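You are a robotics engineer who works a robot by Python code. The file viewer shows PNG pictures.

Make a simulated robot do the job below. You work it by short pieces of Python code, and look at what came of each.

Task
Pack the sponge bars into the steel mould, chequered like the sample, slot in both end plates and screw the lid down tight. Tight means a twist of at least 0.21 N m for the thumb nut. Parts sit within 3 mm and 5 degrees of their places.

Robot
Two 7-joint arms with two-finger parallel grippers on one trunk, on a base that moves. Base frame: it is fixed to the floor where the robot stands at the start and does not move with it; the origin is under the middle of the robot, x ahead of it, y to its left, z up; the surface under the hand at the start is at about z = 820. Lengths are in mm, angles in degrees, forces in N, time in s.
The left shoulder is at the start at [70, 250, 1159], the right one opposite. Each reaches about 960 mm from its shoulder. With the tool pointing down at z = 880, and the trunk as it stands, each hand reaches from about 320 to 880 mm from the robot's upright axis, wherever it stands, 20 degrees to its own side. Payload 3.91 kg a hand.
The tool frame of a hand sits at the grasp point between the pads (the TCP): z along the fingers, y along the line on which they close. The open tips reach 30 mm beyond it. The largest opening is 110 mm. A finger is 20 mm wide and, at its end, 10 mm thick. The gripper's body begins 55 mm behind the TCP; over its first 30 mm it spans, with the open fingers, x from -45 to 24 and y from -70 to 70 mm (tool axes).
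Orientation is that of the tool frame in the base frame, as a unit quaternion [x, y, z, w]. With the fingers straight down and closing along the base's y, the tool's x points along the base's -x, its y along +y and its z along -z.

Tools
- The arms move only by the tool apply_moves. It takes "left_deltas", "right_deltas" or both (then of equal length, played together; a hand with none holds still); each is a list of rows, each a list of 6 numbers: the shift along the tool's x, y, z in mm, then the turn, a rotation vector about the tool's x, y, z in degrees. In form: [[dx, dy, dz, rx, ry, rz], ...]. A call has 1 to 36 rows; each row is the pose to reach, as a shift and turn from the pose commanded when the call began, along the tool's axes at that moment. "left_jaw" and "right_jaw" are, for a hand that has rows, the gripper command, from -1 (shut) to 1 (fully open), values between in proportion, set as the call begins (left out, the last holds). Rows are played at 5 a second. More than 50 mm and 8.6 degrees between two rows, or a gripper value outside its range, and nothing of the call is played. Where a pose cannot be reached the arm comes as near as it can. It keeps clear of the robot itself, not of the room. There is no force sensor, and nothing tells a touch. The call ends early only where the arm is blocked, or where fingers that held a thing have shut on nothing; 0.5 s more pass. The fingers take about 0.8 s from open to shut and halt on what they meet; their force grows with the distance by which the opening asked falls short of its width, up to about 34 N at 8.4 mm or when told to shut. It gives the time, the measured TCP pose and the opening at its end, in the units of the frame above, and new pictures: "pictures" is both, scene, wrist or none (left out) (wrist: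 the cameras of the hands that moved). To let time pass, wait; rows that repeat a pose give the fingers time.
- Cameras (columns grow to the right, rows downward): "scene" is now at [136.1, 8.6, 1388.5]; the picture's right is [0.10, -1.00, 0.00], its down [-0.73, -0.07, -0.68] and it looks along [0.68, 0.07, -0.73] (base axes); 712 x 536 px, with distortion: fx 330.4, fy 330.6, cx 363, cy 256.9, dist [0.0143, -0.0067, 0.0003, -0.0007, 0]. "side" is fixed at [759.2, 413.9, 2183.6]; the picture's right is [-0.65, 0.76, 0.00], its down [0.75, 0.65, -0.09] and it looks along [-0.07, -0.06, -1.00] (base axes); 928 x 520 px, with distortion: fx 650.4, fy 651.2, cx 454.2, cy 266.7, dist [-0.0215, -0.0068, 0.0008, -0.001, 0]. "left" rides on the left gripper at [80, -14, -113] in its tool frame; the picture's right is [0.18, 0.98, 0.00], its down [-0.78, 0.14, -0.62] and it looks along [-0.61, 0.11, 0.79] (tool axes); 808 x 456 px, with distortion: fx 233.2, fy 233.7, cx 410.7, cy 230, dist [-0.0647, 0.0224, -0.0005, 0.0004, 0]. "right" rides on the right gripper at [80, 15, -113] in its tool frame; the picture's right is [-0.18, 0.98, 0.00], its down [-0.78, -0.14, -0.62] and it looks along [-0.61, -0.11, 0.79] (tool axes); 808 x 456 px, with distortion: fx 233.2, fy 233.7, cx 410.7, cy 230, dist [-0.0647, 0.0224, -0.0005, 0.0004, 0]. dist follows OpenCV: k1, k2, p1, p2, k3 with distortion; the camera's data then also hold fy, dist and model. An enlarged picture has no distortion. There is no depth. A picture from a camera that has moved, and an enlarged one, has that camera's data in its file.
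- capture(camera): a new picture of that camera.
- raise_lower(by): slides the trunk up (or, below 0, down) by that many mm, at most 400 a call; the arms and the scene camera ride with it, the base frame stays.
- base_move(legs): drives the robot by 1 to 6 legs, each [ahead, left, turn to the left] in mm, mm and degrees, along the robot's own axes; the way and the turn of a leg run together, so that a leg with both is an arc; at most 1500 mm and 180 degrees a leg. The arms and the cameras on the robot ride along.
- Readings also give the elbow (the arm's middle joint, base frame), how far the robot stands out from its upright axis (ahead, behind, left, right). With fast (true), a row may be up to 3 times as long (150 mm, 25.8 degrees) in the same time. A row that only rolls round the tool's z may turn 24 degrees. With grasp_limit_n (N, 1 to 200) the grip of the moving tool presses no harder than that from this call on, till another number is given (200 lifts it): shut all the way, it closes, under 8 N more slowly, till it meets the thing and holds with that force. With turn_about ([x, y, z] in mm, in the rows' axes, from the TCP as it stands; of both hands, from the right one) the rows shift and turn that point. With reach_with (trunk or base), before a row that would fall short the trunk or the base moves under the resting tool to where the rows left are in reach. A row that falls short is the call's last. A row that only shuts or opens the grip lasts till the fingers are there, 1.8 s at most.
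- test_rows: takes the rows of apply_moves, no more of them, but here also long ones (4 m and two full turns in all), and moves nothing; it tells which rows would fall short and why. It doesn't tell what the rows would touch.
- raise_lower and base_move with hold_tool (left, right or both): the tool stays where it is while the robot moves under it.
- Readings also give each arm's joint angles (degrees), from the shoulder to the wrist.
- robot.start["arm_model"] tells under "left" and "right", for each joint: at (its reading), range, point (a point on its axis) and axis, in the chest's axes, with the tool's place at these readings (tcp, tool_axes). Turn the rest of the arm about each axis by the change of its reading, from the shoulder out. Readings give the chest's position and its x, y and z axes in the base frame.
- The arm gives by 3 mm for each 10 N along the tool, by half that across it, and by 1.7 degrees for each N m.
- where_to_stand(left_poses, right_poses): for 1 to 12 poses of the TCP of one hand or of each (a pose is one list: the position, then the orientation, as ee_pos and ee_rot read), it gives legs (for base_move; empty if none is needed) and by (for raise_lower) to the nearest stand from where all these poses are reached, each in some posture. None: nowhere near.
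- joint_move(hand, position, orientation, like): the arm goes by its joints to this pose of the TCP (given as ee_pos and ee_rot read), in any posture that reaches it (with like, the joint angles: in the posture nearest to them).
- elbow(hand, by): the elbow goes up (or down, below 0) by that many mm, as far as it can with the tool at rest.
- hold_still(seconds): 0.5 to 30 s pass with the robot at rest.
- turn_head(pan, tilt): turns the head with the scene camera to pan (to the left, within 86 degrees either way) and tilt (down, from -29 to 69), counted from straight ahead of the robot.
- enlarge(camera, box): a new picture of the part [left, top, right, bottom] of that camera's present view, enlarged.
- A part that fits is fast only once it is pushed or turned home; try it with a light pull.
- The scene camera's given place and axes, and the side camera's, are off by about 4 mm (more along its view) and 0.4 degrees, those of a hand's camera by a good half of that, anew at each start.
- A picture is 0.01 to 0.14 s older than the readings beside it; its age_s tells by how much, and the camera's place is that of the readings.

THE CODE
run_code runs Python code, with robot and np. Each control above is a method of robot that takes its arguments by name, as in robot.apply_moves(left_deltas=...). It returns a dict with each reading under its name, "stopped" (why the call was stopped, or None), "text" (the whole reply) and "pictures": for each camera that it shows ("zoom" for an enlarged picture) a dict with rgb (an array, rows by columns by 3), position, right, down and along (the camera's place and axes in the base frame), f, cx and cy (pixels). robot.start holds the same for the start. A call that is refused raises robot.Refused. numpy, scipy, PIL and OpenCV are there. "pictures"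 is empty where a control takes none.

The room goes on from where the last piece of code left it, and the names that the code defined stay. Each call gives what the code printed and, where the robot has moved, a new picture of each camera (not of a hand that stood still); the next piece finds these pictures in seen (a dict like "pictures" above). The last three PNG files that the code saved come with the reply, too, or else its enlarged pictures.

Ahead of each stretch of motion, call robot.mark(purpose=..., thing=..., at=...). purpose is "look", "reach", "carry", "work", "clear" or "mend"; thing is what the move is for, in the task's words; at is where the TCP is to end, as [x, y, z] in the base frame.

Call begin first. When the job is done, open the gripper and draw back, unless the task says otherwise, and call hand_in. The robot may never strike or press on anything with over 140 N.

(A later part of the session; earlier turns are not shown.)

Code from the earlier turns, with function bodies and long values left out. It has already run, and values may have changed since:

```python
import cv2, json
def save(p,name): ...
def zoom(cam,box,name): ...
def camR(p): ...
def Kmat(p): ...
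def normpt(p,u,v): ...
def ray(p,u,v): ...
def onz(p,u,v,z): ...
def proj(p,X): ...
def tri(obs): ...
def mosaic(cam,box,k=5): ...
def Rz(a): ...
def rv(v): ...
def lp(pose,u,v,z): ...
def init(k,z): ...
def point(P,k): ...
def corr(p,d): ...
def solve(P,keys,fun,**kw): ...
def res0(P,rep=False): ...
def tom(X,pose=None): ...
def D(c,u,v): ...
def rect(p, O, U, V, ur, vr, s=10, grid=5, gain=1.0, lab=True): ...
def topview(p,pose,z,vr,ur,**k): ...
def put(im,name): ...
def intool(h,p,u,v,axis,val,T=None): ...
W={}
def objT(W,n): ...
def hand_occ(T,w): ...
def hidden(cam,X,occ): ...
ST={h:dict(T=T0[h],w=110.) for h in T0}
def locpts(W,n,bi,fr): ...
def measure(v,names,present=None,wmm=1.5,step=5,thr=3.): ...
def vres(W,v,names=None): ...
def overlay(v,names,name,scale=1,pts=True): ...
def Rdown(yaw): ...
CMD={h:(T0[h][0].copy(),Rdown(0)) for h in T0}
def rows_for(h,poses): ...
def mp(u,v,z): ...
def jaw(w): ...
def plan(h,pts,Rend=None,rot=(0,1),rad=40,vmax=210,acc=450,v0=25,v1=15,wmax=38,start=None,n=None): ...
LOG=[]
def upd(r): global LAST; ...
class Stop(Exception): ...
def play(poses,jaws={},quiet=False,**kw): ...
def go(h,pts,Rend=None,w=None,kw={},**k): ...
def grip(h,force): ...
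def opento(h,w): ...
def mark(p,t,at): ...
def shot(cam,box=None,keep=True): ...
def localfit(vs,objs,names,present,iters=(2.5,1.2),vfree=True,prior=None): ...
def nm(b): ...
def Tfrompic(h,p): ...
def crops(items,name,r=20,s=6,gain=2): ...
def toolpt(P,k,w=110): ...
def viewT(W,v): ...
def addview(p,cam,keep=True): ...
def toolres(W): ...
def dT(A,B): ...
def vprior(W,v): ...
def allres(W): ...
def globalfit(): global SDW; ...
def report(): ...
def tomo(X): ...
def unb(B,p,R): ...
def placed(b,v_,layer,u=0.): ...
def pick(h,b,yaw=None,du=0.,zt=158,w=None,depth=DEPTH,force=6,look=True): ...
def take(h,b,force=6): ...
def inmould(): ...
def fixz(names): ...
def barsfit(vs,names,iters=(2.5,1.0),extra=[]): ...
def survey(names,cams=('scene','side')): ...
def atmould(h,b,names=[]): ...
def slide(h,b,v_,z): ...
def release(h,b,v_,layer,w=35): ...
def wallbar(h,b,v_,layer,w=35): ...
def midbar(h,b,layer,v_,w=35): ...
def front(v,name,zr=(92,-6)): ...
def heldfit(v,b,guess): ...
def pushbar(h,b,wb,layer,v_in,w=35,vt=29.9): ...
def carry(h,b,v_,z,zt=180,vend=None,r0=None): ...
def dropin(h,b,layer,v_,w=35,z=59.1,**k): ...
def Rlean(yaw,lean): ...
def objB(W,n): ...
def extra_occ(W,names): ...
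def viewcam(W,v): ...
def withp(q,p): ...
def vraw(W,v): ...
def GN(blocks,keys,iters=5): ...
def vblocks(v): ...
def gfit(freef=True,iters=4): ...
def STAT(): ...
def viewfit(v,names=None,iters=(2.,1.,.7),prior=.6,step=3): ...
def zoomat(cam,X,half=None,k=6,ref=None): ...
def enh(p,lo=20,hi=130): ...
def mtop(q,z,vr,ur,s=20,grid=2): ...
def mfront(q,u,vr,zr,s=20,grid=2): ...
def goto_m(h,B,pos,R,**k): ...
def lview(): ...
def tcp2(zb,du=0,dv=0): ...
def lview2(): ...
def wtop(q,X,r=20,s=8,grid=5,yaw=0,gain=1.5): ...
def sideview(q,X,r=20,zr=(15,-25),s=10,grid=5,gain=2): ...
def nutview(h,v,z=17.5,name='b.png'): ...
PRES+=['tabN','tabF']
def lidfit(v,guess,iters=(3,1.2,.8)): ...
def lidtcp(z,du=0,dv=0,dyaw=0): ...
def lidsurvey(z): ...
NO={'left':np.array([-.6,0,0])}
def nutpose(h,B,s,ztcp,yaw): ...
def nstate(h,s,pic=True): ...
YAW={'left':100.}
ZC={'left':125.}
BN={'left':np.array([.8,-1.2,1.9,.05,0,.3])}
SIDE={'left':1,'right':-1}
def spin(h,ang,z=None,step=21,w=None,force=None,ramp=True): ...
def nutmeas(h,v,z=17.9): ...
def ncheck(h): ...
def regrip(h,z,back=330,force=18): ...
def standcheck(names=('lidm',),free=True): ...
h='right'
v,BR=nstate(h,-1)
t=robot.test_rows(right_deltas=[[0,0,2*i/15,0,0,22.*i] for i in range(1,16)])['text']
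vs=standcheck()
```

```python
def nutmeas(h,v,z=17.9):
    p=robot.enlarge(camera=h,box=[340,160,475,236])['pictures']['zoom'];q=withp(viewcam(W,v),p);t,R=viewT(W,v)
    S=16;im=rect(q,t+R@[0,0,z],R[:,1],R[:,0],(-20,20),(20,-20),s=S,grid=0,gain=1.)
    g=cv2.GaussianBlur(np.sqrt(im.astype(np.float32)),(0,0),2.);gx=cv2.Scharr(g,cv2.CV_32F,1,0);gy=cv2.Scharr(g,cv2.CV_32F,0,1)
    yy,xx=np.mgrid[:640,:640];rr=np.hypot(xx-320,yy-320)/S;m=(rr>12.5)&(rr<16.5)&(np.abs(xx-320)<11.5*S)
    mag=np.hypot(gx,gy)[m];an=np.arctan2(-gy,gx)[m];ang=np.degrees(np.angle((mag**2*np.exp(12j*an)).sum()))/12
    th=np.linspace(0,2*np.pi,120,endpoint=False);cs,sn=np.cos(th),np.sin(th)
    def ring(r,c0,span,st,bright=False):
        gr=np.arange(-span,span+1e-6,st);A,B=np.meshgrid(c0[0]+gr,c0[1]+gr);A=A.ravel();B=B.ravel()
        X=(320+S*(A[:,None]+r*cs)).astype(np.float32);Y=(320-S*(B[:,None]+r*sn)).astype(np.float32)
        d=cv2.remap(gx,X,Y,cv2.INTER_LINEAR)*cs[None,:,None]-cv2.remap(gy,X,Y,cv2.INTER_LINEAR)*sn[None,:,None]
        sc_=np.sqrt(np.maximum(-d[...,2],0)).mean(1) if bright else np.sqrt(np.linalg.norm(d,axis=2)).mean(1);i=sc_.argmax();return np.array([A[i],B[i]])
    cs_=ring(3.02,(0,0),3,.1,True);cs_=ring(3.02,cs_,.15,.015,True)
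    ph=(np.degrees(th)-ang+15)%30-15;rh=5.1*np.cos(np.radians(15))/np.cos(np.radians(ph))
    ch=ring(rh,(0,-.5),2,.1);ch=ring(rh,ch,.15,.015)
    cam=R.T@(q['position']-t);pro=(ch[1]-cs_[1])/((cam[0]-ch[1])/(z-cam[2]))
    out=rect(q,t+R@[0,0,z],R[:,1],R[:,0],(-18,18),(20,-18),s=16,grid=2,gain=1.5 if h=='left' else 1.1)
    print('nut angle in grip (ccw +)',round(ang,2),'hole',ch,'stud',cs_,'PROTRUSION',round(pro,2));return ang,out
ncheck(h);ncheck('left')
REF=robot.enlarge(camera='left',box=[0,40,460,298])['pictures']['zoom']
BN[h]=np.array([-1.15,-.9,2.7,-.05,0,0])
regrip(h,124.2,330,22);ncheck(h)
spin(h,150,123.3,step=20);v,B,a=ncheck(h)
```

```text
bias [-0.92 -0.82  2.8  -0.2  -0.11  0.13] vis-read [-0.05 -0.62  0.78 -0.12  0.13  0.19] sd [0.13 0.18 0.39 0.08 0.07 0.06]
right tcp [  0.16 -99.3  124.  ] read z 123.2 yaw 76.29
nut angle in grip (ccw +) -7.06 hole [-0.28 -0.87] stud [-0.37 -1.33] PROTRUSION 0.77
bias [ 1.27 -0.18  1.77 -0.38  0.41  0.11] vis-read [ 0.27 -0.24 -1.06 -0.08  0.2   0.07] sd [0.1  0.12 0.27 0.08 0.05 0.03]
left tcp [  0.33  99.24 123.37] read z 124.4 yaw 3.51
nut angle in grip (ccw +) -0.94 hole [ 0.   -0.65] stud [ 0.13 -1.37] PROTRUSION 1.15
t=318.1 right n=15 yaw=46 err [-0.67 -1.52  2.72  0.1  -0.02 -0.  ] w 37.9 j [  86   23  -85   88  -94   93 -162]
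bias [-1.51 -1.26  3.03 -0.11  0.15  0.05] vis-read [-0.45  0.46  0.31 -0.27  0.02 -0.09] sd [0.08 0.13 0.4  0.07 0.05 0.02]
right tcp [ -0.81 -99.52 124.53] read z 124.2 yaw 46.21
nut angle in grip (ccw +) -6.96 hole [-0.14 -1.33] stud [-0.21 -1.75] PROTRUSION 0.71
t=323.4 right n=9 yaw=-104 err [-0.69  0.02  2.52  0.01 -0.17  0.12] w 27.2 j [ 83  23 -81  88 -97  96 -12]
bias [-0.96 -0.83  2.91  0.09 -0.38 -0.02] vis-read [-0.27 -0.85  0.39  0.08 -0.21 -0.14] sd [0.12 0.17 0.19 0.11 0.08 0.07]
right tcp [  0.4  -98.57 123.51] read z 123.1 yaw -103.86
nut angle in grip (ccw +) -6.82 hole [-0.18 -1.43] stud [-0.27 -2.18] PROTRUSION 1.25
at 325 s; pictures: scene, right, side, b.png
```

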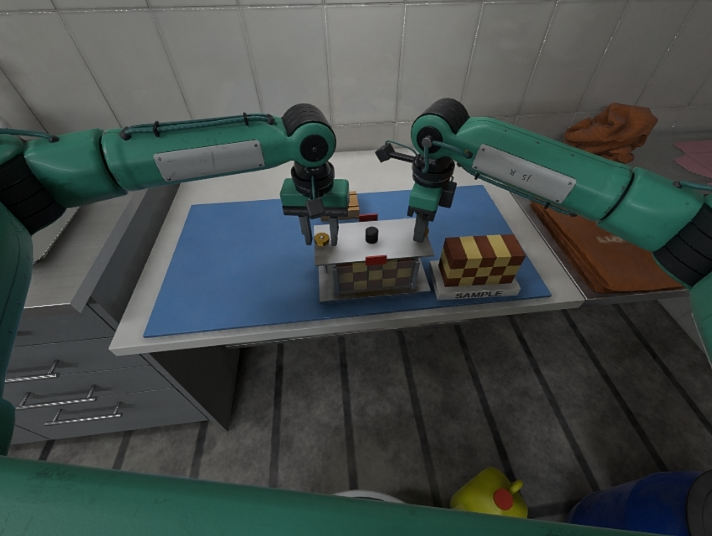

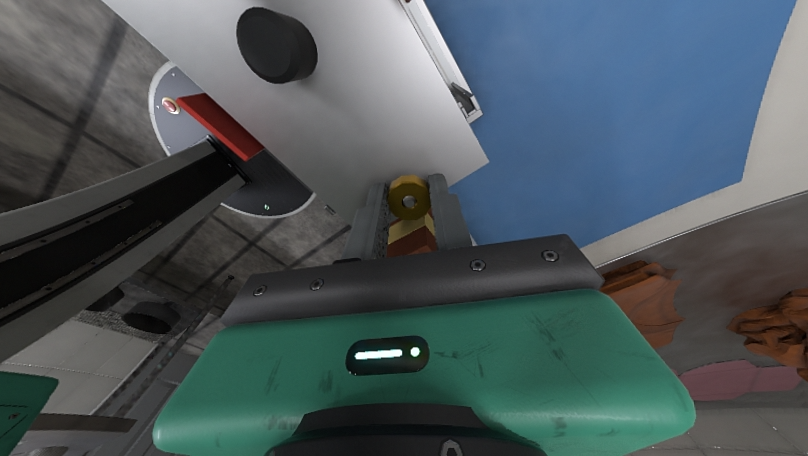

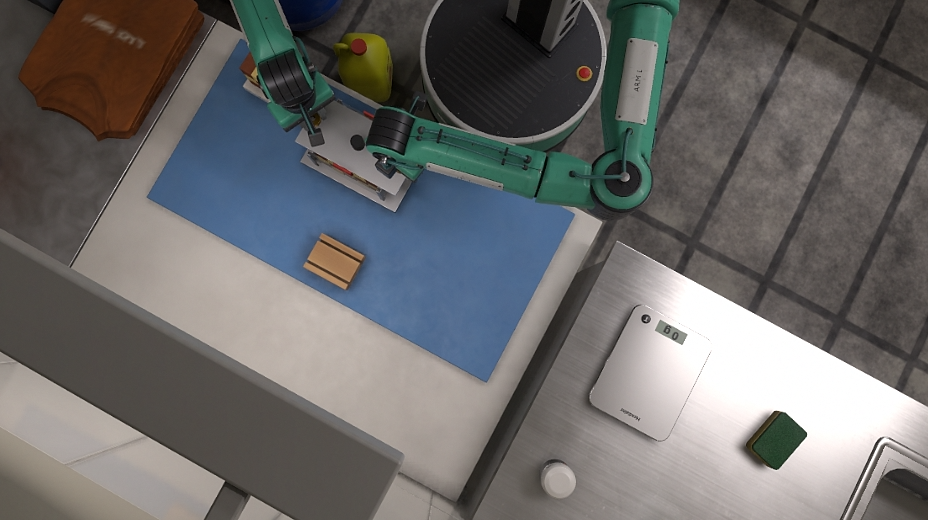

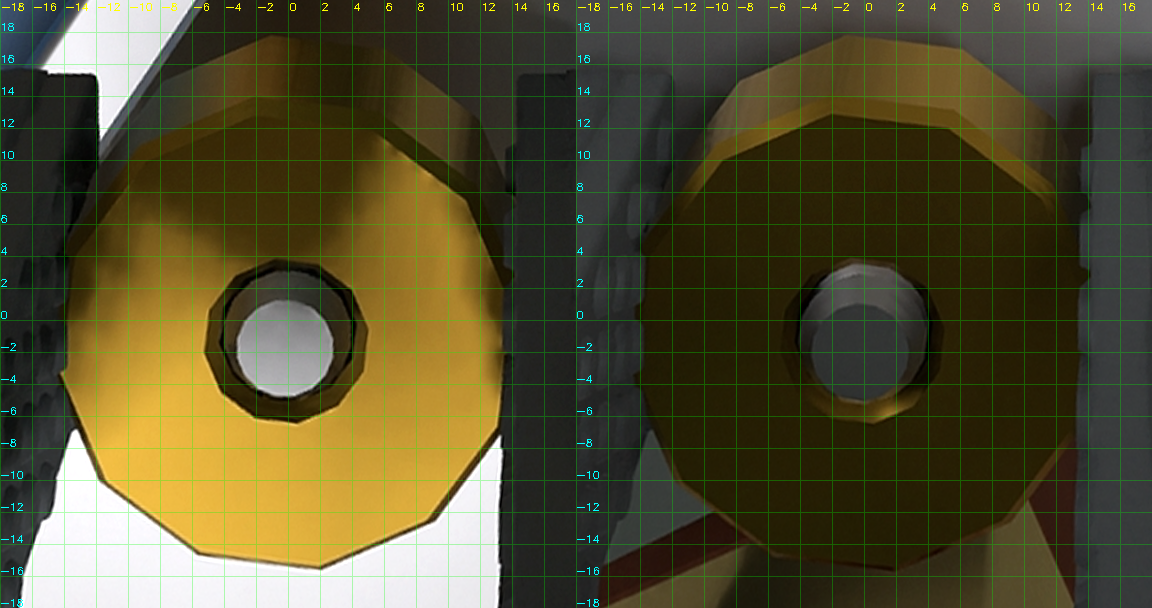

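```python
a0=a
spin(h,90,122.9,step=20);v,B,a=ncheck(h)
if abs(a-a0)<2.5:
    spin(h,90,122.6,step=20);v,B,a=ncheck(h)
p=robot.enlarge(camera='left',box=[0,40,460,298])['pictures']['zoom']
put(np.vstack([p['rgb'],np.clip(128+3*(p['rgb'].astype(int)-REF['rgb']),0,255).astype(np.uint8)]),'a.png')
```

```text
t=329.4 right n=6 yaw=-194 err [-1.12 -1.23  2.92 -0.2   0.1  -0.06] w 27.2 j [ 81  22 -77  87 -99  99  77]
bias [-1.02 -1.32  4.71 -0.3  -0.39 -0.17] vis-read [ 0.09 -0.09  1.79 -0.09 -0.49 -0.11] sd [0.11 0.2  0.7  0.09 0.06 0.03]
right tcp [  0.44 -99.64 124.91] read z 123.1 yaw 165.99
nut angle in grip (ccw +) -7.4 hole [-0.11 -1.38] stud [-0.33 -2.27] PROTRUSION 1.47
t=333.5 right n=6 yaw=-284 err [-1.37 -1.3   2.52  0.01 -0.17 -0.22] w 27.2 j [  78   22  -72   88 -103  102  167]
bias [-1.1  -1.57  3.88 -0.29  0.06 -0.1 ] vis-read [ 0.28 -0.26  1.36 -0.3   0.23  0.12] sd [0.13 0.18 0.35 0.09 0.07 0.06]
right tcp [  -0.29 -100.07  123.78] read z 122.4 yaw 76.07
nut angle in grip (ccw +) -7.22 hole [-0.17 -1.31] stud [-0.4  -2.47] PROTRUSION 1.92
at 333 s; pictures: scene, right, side, b.png, a.png
```

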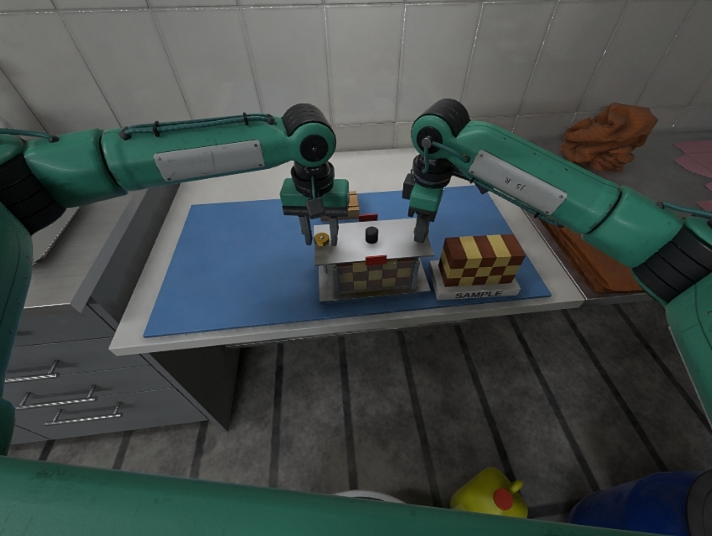

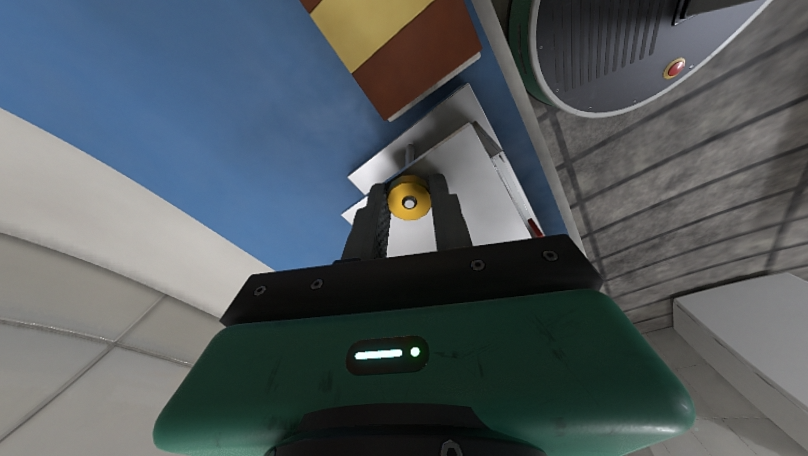

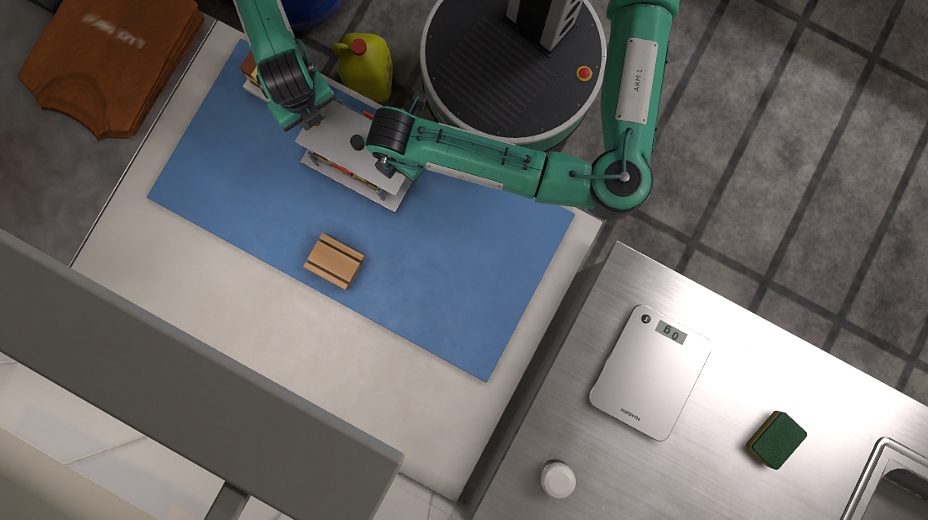

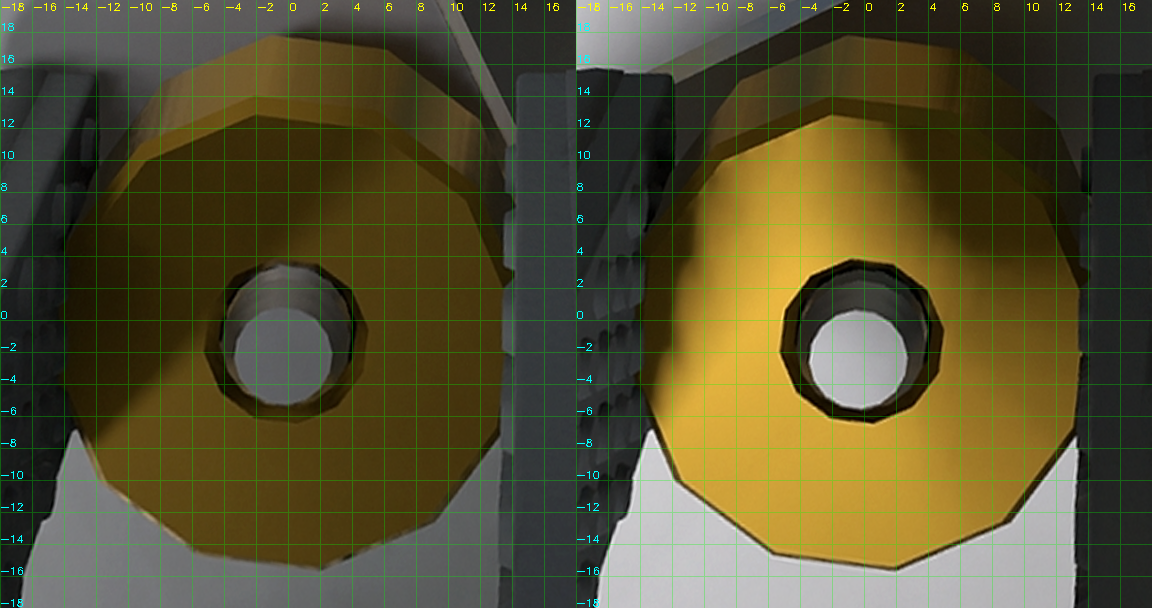

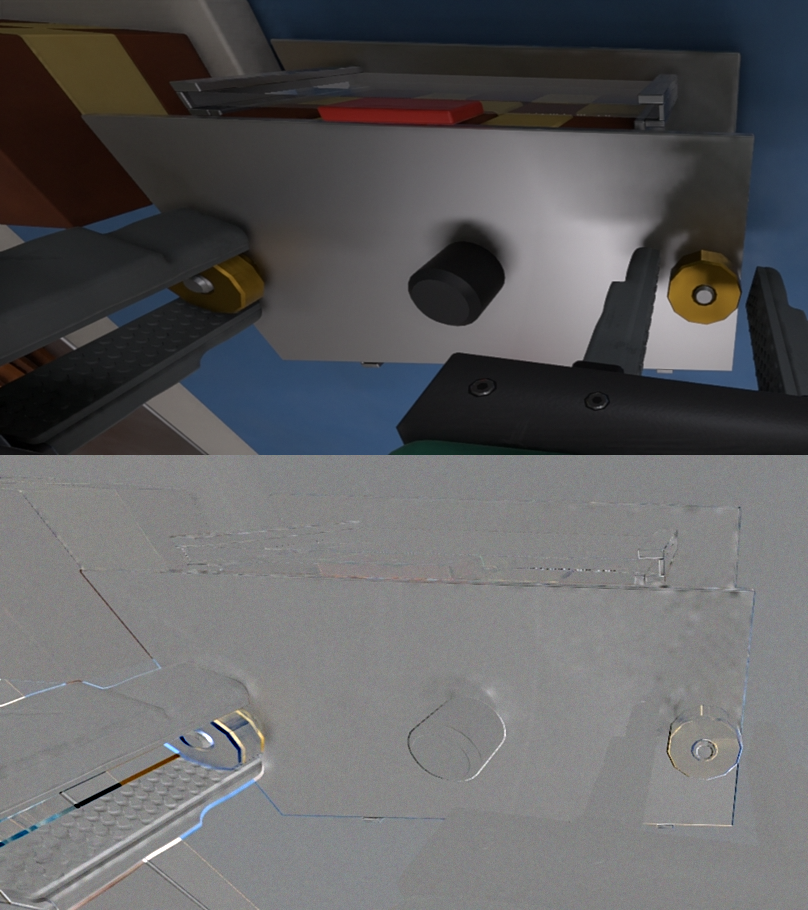

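```python
def rewind(h,z,back=330):
    ZC[h]=z;p,_=nutpose(h,BN[h],SIDE[h],z,YAW[h]);play({h:[(p,CMD[h][1])]},{h:jaw(38)},quiet=True);spin(h,-back,z,step=23.6)
def shut(h,force): play({h:[CMD[h]]},{h:-1.},grasp_limit_n=force,quiet=True)
BN['right']=np.array([-1.3,-1.25,2.9,-.05,0,0]);rewind('right',123.2)
h='left';BN[h]=np.array([.9,-.5,2.0,-.1,.15,.3])
t=robot.test_rows(left_deltas=[[0,0,.1*i,0,0,23.3*i] for i in range(1,11)])['text'];print(t);assert 'every row' in t
mark('work','thumb nut',mp(0,99,123));shut(h,22)
spin(h,233.7,122.6,step=22);v,B,a=ncheck(h)
```

```text
t=337.4 right n=15 yaw=46 err [-0.52 -0.37  1.82  0.26  0.17  0.36] w 38.4 j [  86   23  -85   88  -94   93 -162]
every row is in reach
t=341.0 left n=12 yaw=-230 err [ 0.81 -0.83  2.12 -0.26  0.15  0.76] w 27.4 j [  90   34  -90  100   90  -89 -164]
bias [ 0.67 -1.6   4.8  -0.16  0.    0.98] vis-read [-0.14 -0.77  2.68  0.11 -0.14  0.22] sd [0.14 0.18 0.23 0.12 0.08 0.07]
left tcp [ -0.32  97.71 125.4 ] read z 122.7 yaw 130.68
nut angle in grip (ccw +) 8.74 hole [ 0.09 -0.68] stud [ 0.39 -2.  ] PROTRUSION 2.12
at 341 s; pictures: scene, right, left, side, b.png
```

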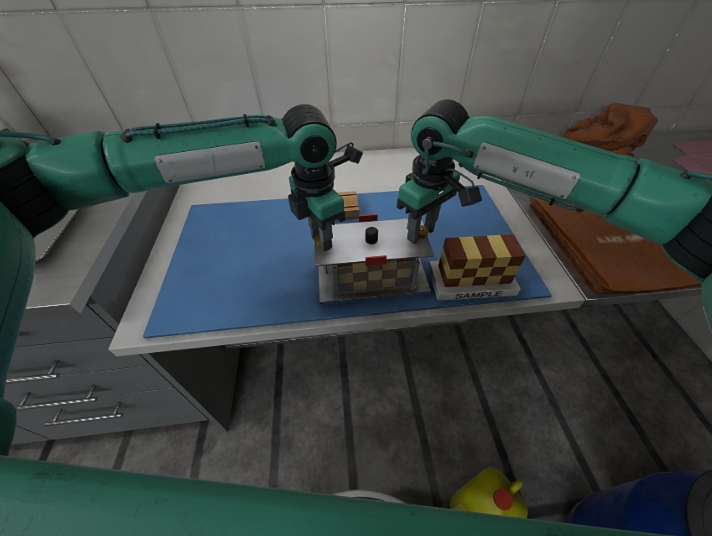

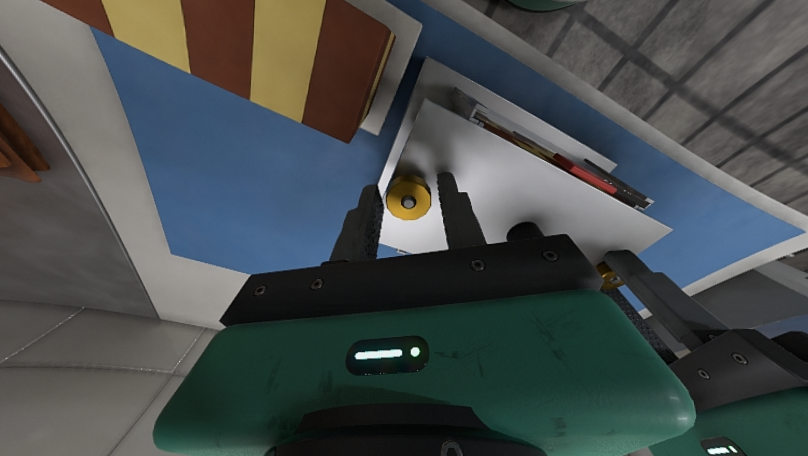

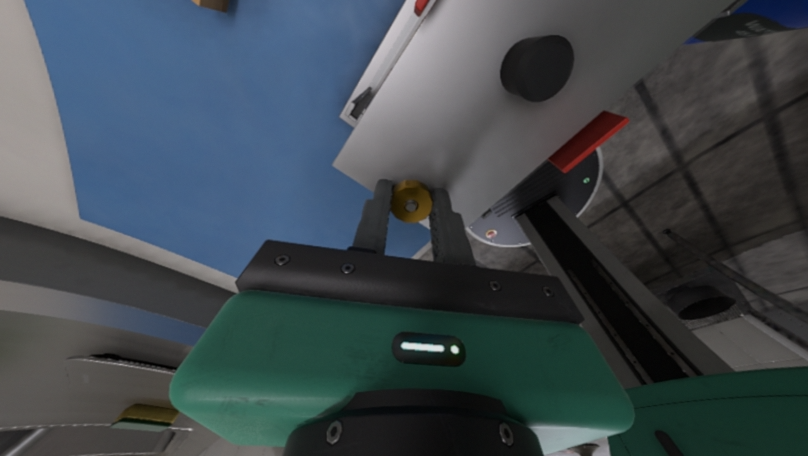

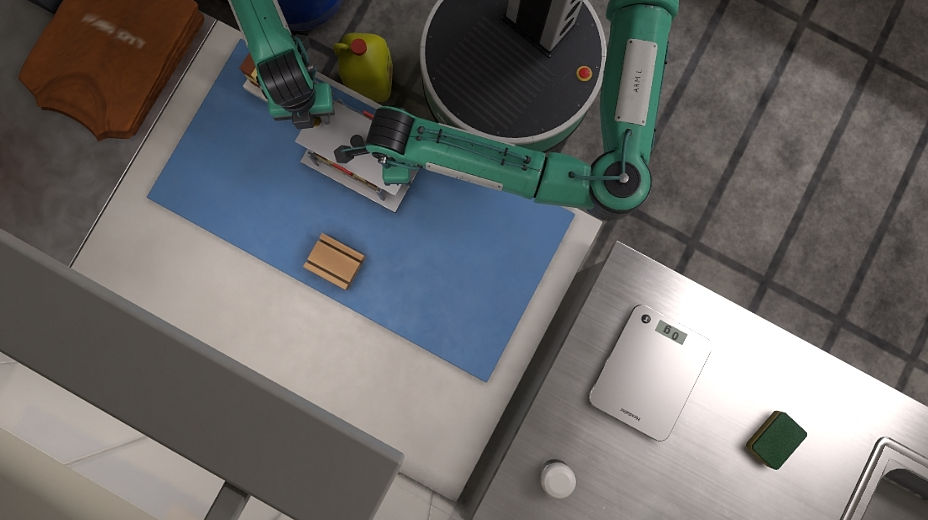

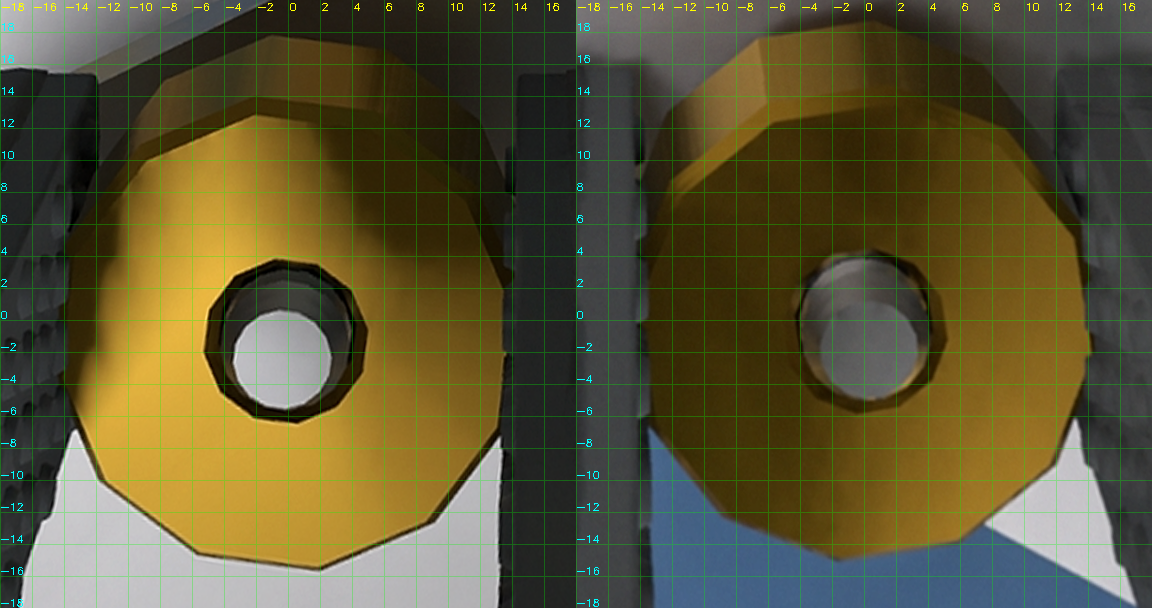

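```python
_measure=measure
def lidcheck():
    vs=[addview(zoomat('scene',mp(0,0,70),k=5),'scene',False),addview(zoomat('side',mp(0,0,60),k=4.2),'side',False),addview(mosaic('right',[200,0,730,260],2.2),'right',False),addview(mosaic('left',[120,0,680,260],2.2),'left',False)]
    vs[0]['hands']={}
    for v in vs: viewfit(v,['mould'])
    for wmm in(2.5,1.2,.7):
        for v in vs:
            measure(v,['lidm'],PRES,wmm=wmm,step=3)
        sd,_=GN([b for v in vs for b in vblocks(v)],['lidm']+['v%d'%v['id'] for v in vs],4)
    print('lid',tomo(W['lidm'][:3]),W['lidm'][3:]-[0,0,W['mould'][2]],sd['lidm']);return vs
vs=lidcheck();overlay(vs[0],['lidm','mould'],'a.png',1.5)
put(mfront(enh(viewcam(W,vs[0]),0,140),-55,(120,-120),(112,-10),s=5.5,grid=10),'c.png')
print([ (round(x[3][2],2)) for x in LOG[-12:]])
```

```text
bias [-1.16 -0.88  1.93  0.04  0.27 -0.05] vis-read [-0.74 -0.51  0.31 -0.12  0.14 -0.05] sd [0.11 0.24 0.55 0.11 0.06 0.03]
bias [ 0.61 -0.41  2.64 -0.15 -0.07  0.85] vis-read [-0.2   0.42  0.51  0.11 -0.22  0.09] sd [0.14 0.35 0.41 0.14 0.09 0.12]
lid [ 0.1   0.55 84.75] [ 0.05 -0.03 -0.28] [0.07 0.11 0.15 0.08 0.09 0.04]
[np.float64(0.32), np.float64(0.09), np.float64(-0.1), np.float64(0.36), np.float64(0.19), np.float64(-0.11), np.float64(-0.13), np.float64(-0.01), np.float64(0.03), np.float64(0.15), np.float64(-0.29), np.float64(0.15)]
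at 341 s; pictures: a.png, c.png
```

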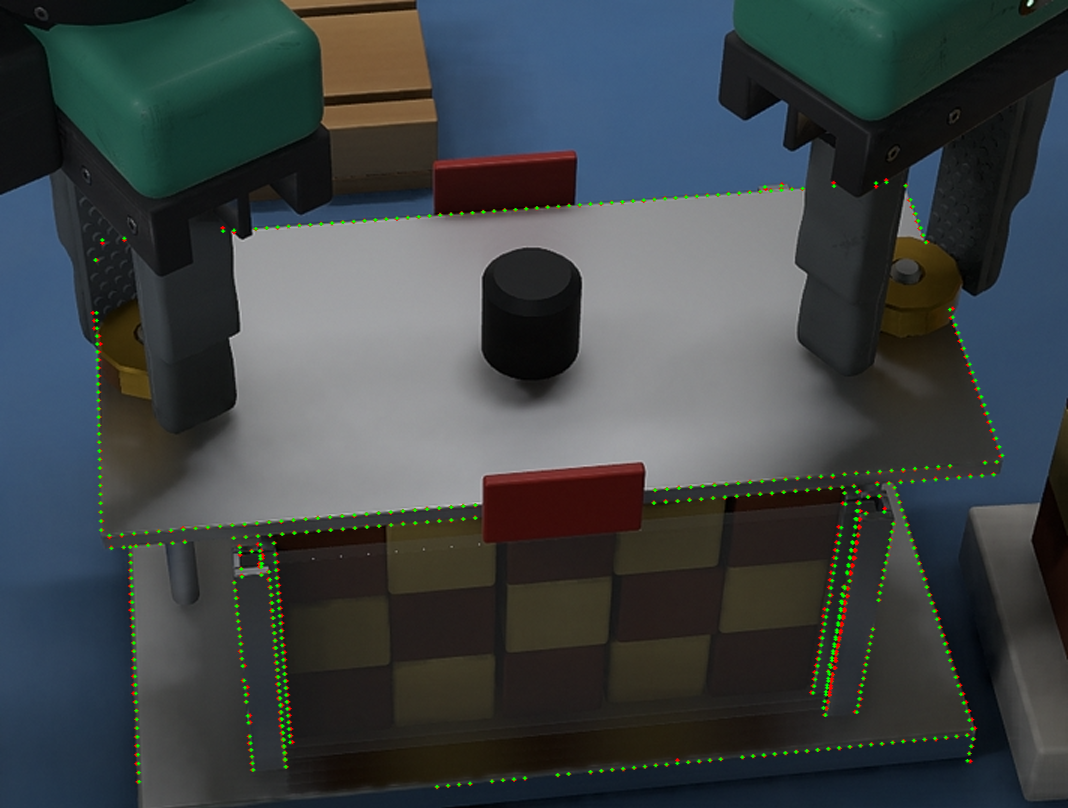

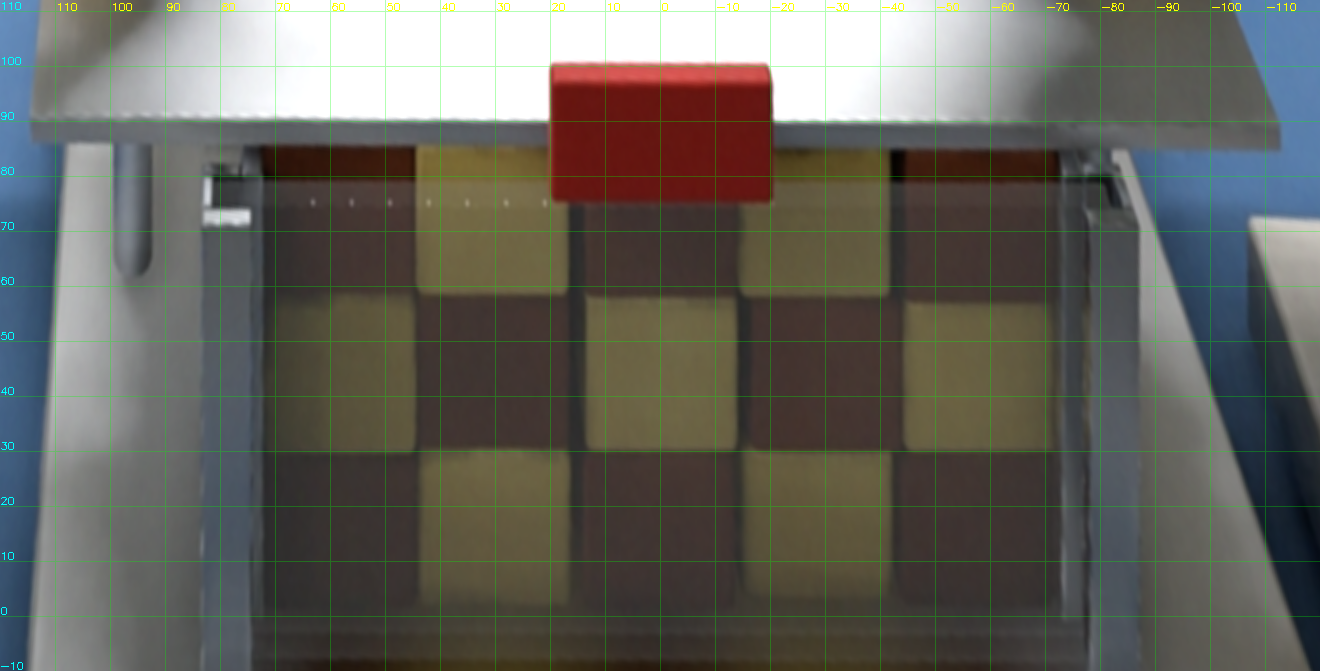

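```python
h='right';mark('work','thumb nut',mp(0,-99,123));shut(h,22)
v,B0,a0=ncheck(h)
spin(h,30,122.8,step=10);v,B,a=ncheck(h)
print('left lag',dT(ST['left']['T'],CMD['left']))
```

```text
bias [-0.61 -0.88  1.96  0.02  0.33 -0.07] vis-read [-0.6  -0.61  0.34 -0.14  0.2   0.04] sd [0.07 0.11 0.27 0.07 0.04 0.02]
right tcp [  0.38 -99.03 122.26] read z 121.9 yaw 46.09
nut angle in grip (ccw +) -7.2 hole [-0.27 -0.85] stud [-0.48 -1.98] PROTRUSION 1.89
t=343.0 right n=3 yaw=16 err [-0.1  -0.57  1.82 -0.22  0.21  0.39] w 29.1 j [  86   23  -84   88  -94   94 -132]
bias [-0.5  -1.17  1.89 -0.16  0.42  0.3 ] vis-read [-0.4  -0.61  0.07  0.06  0.21 -0.09] sd [0.08 0.12 0.37 0.09 0.05 0.03]
right tcp [  0.35 -99.13 121.79] read z 121.7 yaw 16.46
nut angle in grip (ccw +) -7.94 hole [-0.34 -1.23] stud [-0.54 -2.28] PROTRUSION 1.76
left lag [ 0.81 -0.83  2.12 -0.16  0.1   0.35]
at 343 s; pictures: scene, right, side, b.png
```

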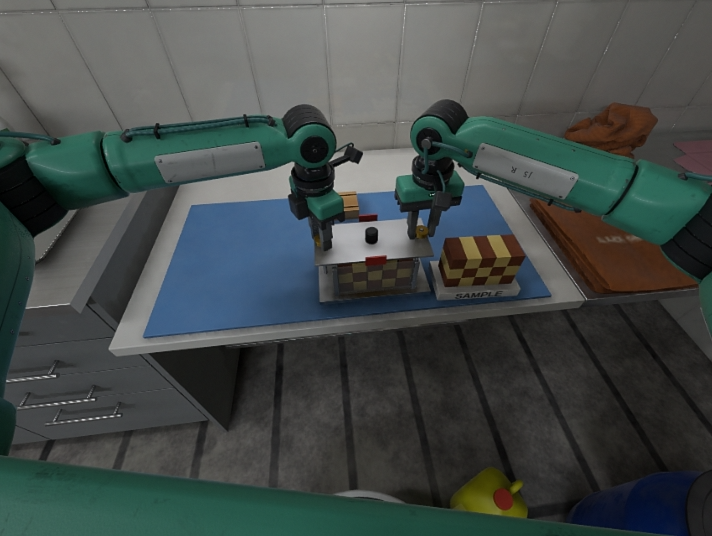

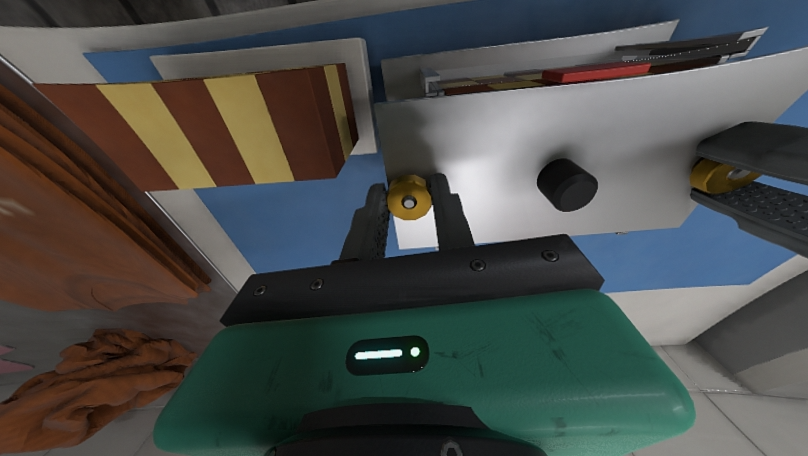

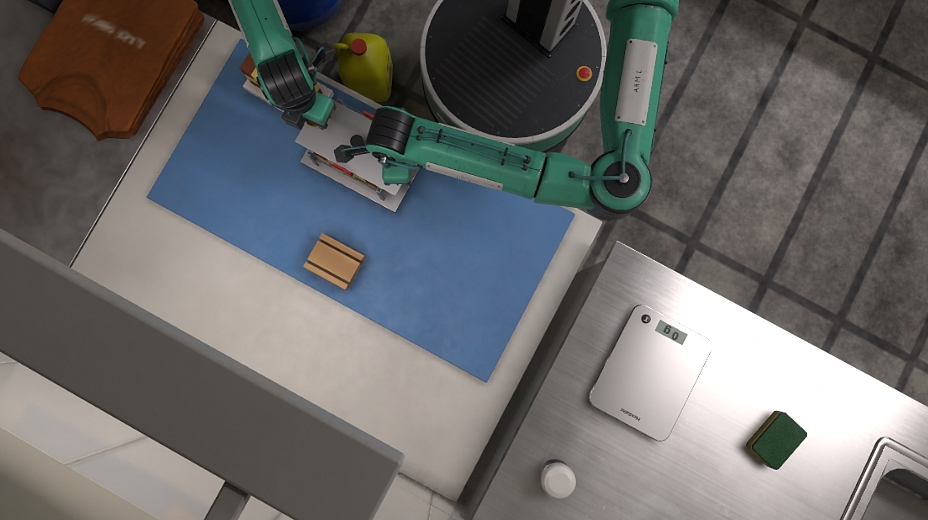

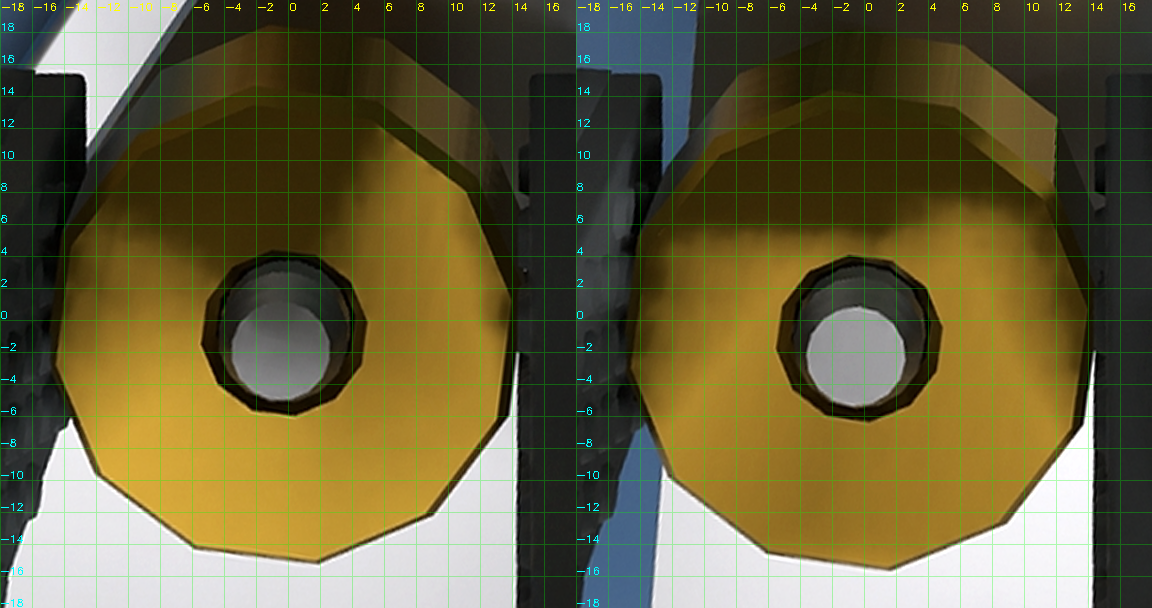

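```python
spin(h,12,122.8,step=6);v,B,a=ncheck(h)
```

```text
t=343.8 right n=2 yaw=4 err [-0.18 -0.76  1.82  0.02  0.22  0.08] w 29.0 j [  85   23  -84   88  -94   94 -120]
bias [-0.55 -1.16  1.94  0.18  0.56  0.2 ] vis-read [-0.36 -0.4   0.12  0.16  0.34  0.12] sd [0.09 0.12 0.21 0.09 0.06 0.05]
right tcp [  0.31 -99.01 121.84] read z 121.7 yaw 4.36
nut angle in grip (ccw +) 4.29 hole [-0.37 -1.41] stud [-0.53 -2.45] PROTRUSION 1.73
at 344 s; pictures: scene, right, side, b.png
```

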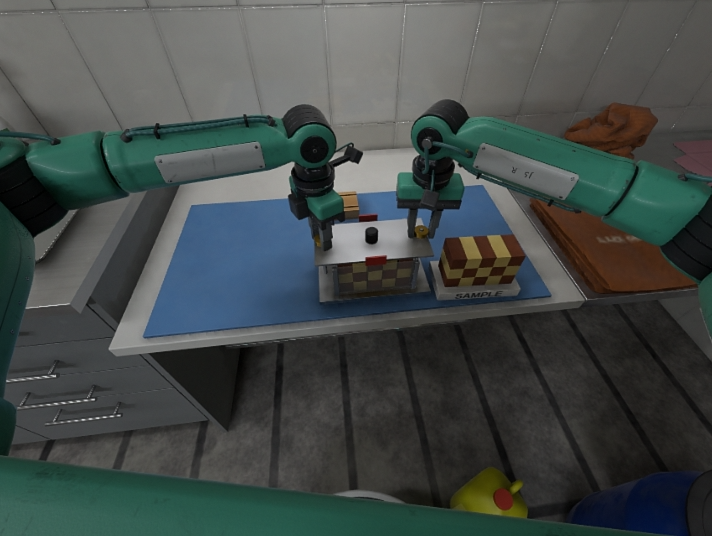

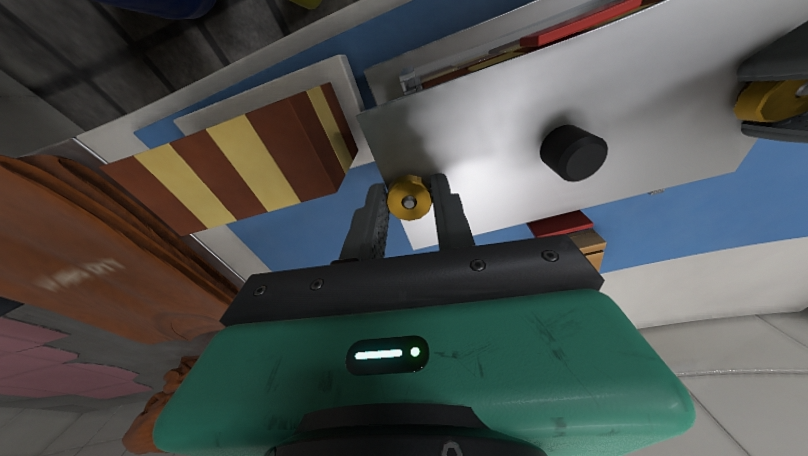

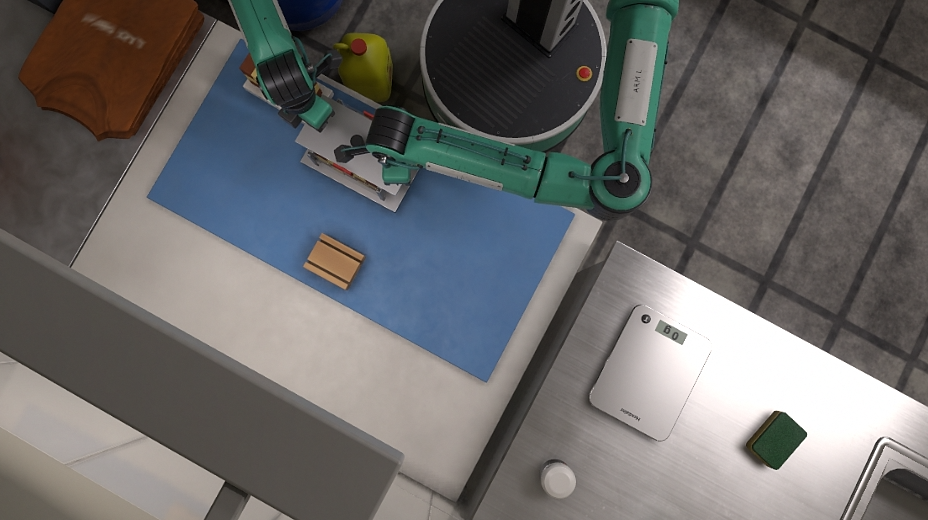

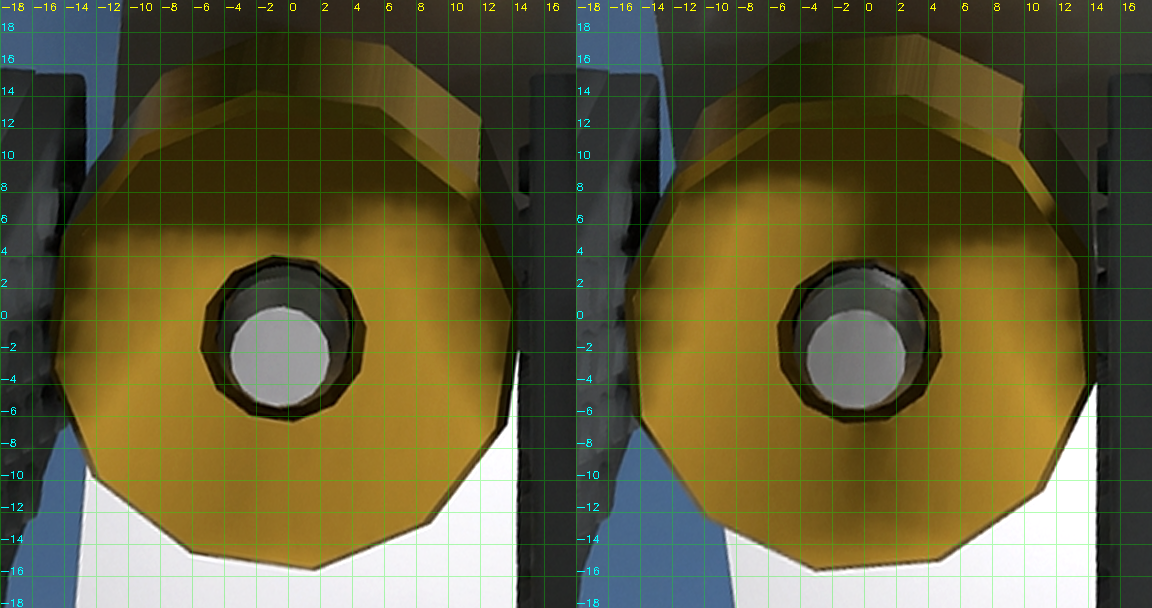

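```python
shut(h,28);print(ST[h]['w'])
spin(h,11,122.8,step=5.5);v,B,a=ncheck(h)
```

```text
29.1
t=345.1 right n=2 yaw=-7 err [-0.28 -0.85  1.82 -0.09  0.09 -0.16] w 28.0 j [  85   23  -84   88  -95   94 -109]
bias [-0.74 -1.25  2.15 -0.02  0.2  -0.  ] vis-read [-0.46 -0.41  0.32  0.07  0.11  0.15] sd [0.11 0.14 0.19 0.11 0.06 0.06]
right tcp [  0.12 -98.97 122.05] read z 121.7 yaw -6.84
nut angle in grip (ccw +) -14.33 hole [-0.2 -1.5] stud [-0.48 -2.6 ] PROTRUSION 1.82
at 345 s; pictures: scene, right, side, b.png
```

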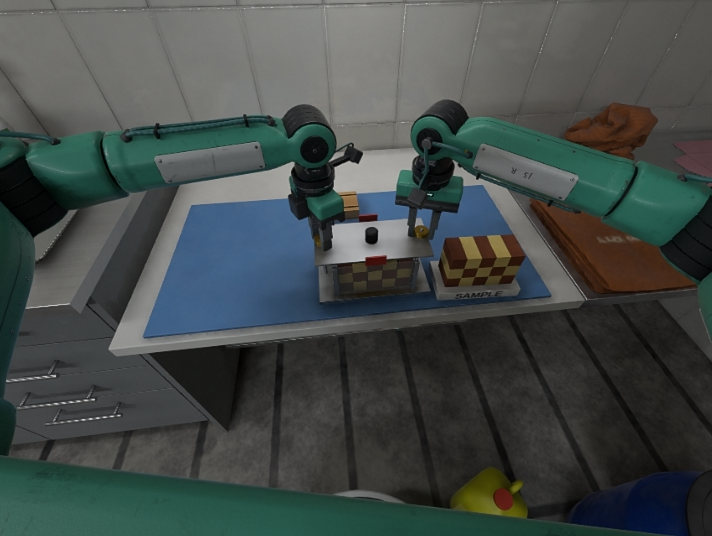

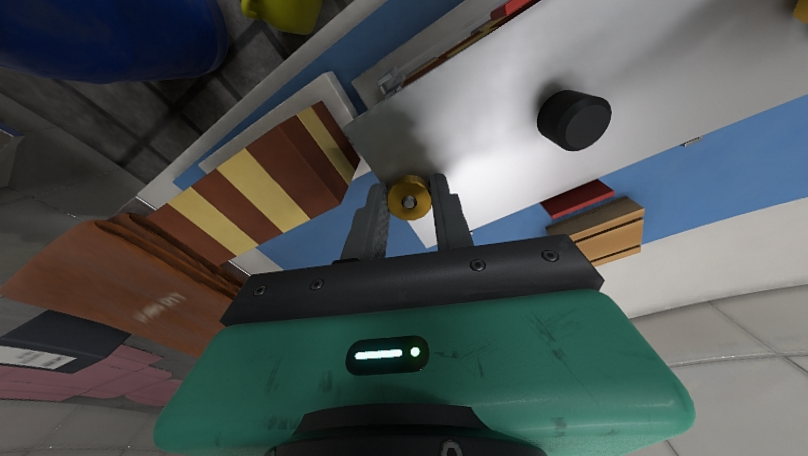

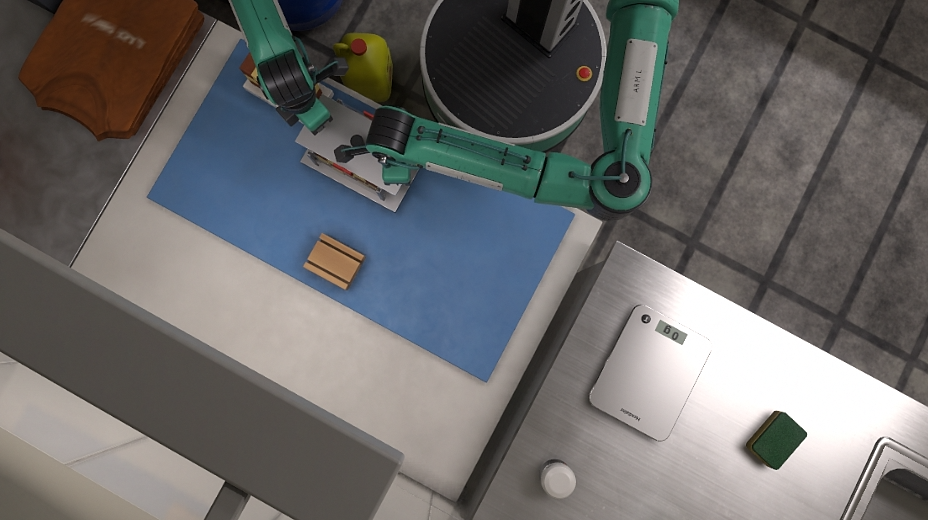

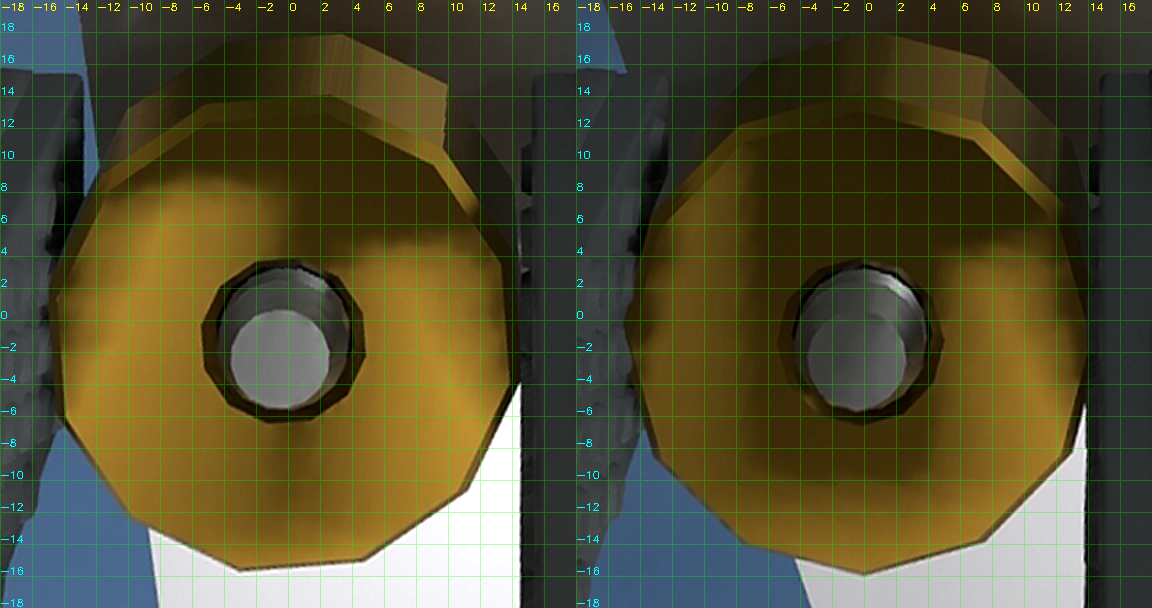

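```python
shut(h,200);print(ST[h]['w'],LAST['right_joint angles'])
spin(h,20,122.8,step=10);print(LAST['right_joint angles']);v,B,a=ncheck(h)
```

```text
27.9 [85.2, 22.9, -83.7, 87.6, -94.7, 94.1, -108.6]
t=346.3 right n=2 yaw=-27 err [ 0.07 -1.09  1.72 -0.09  0.07  0.71] w 27.1 j [ 85  23 -83  88 -95  94 -90]
[84.9, 22.9, -83.3, 87.8, -95.3, 94.3, -89.6]
bias [-0.53 -1.47  2.08 -0.15 -0.02  0.77] vis-read [-0.6  -0.37  0.36 -0.05 -0.09  0.05] sd [0.11 0.17 0.18 0.12 0.07 0.07]
right tcp [  0.36 -99.09 121.98] read z 121.6 yaw -26.07
nut angle in grip (ccw +) -5.89 hole [-0.23 -0.98] stud [-0.51 -2.11] PROTRUSION 1.89
at 346 s; pictures: scene, right, side, b.png
```

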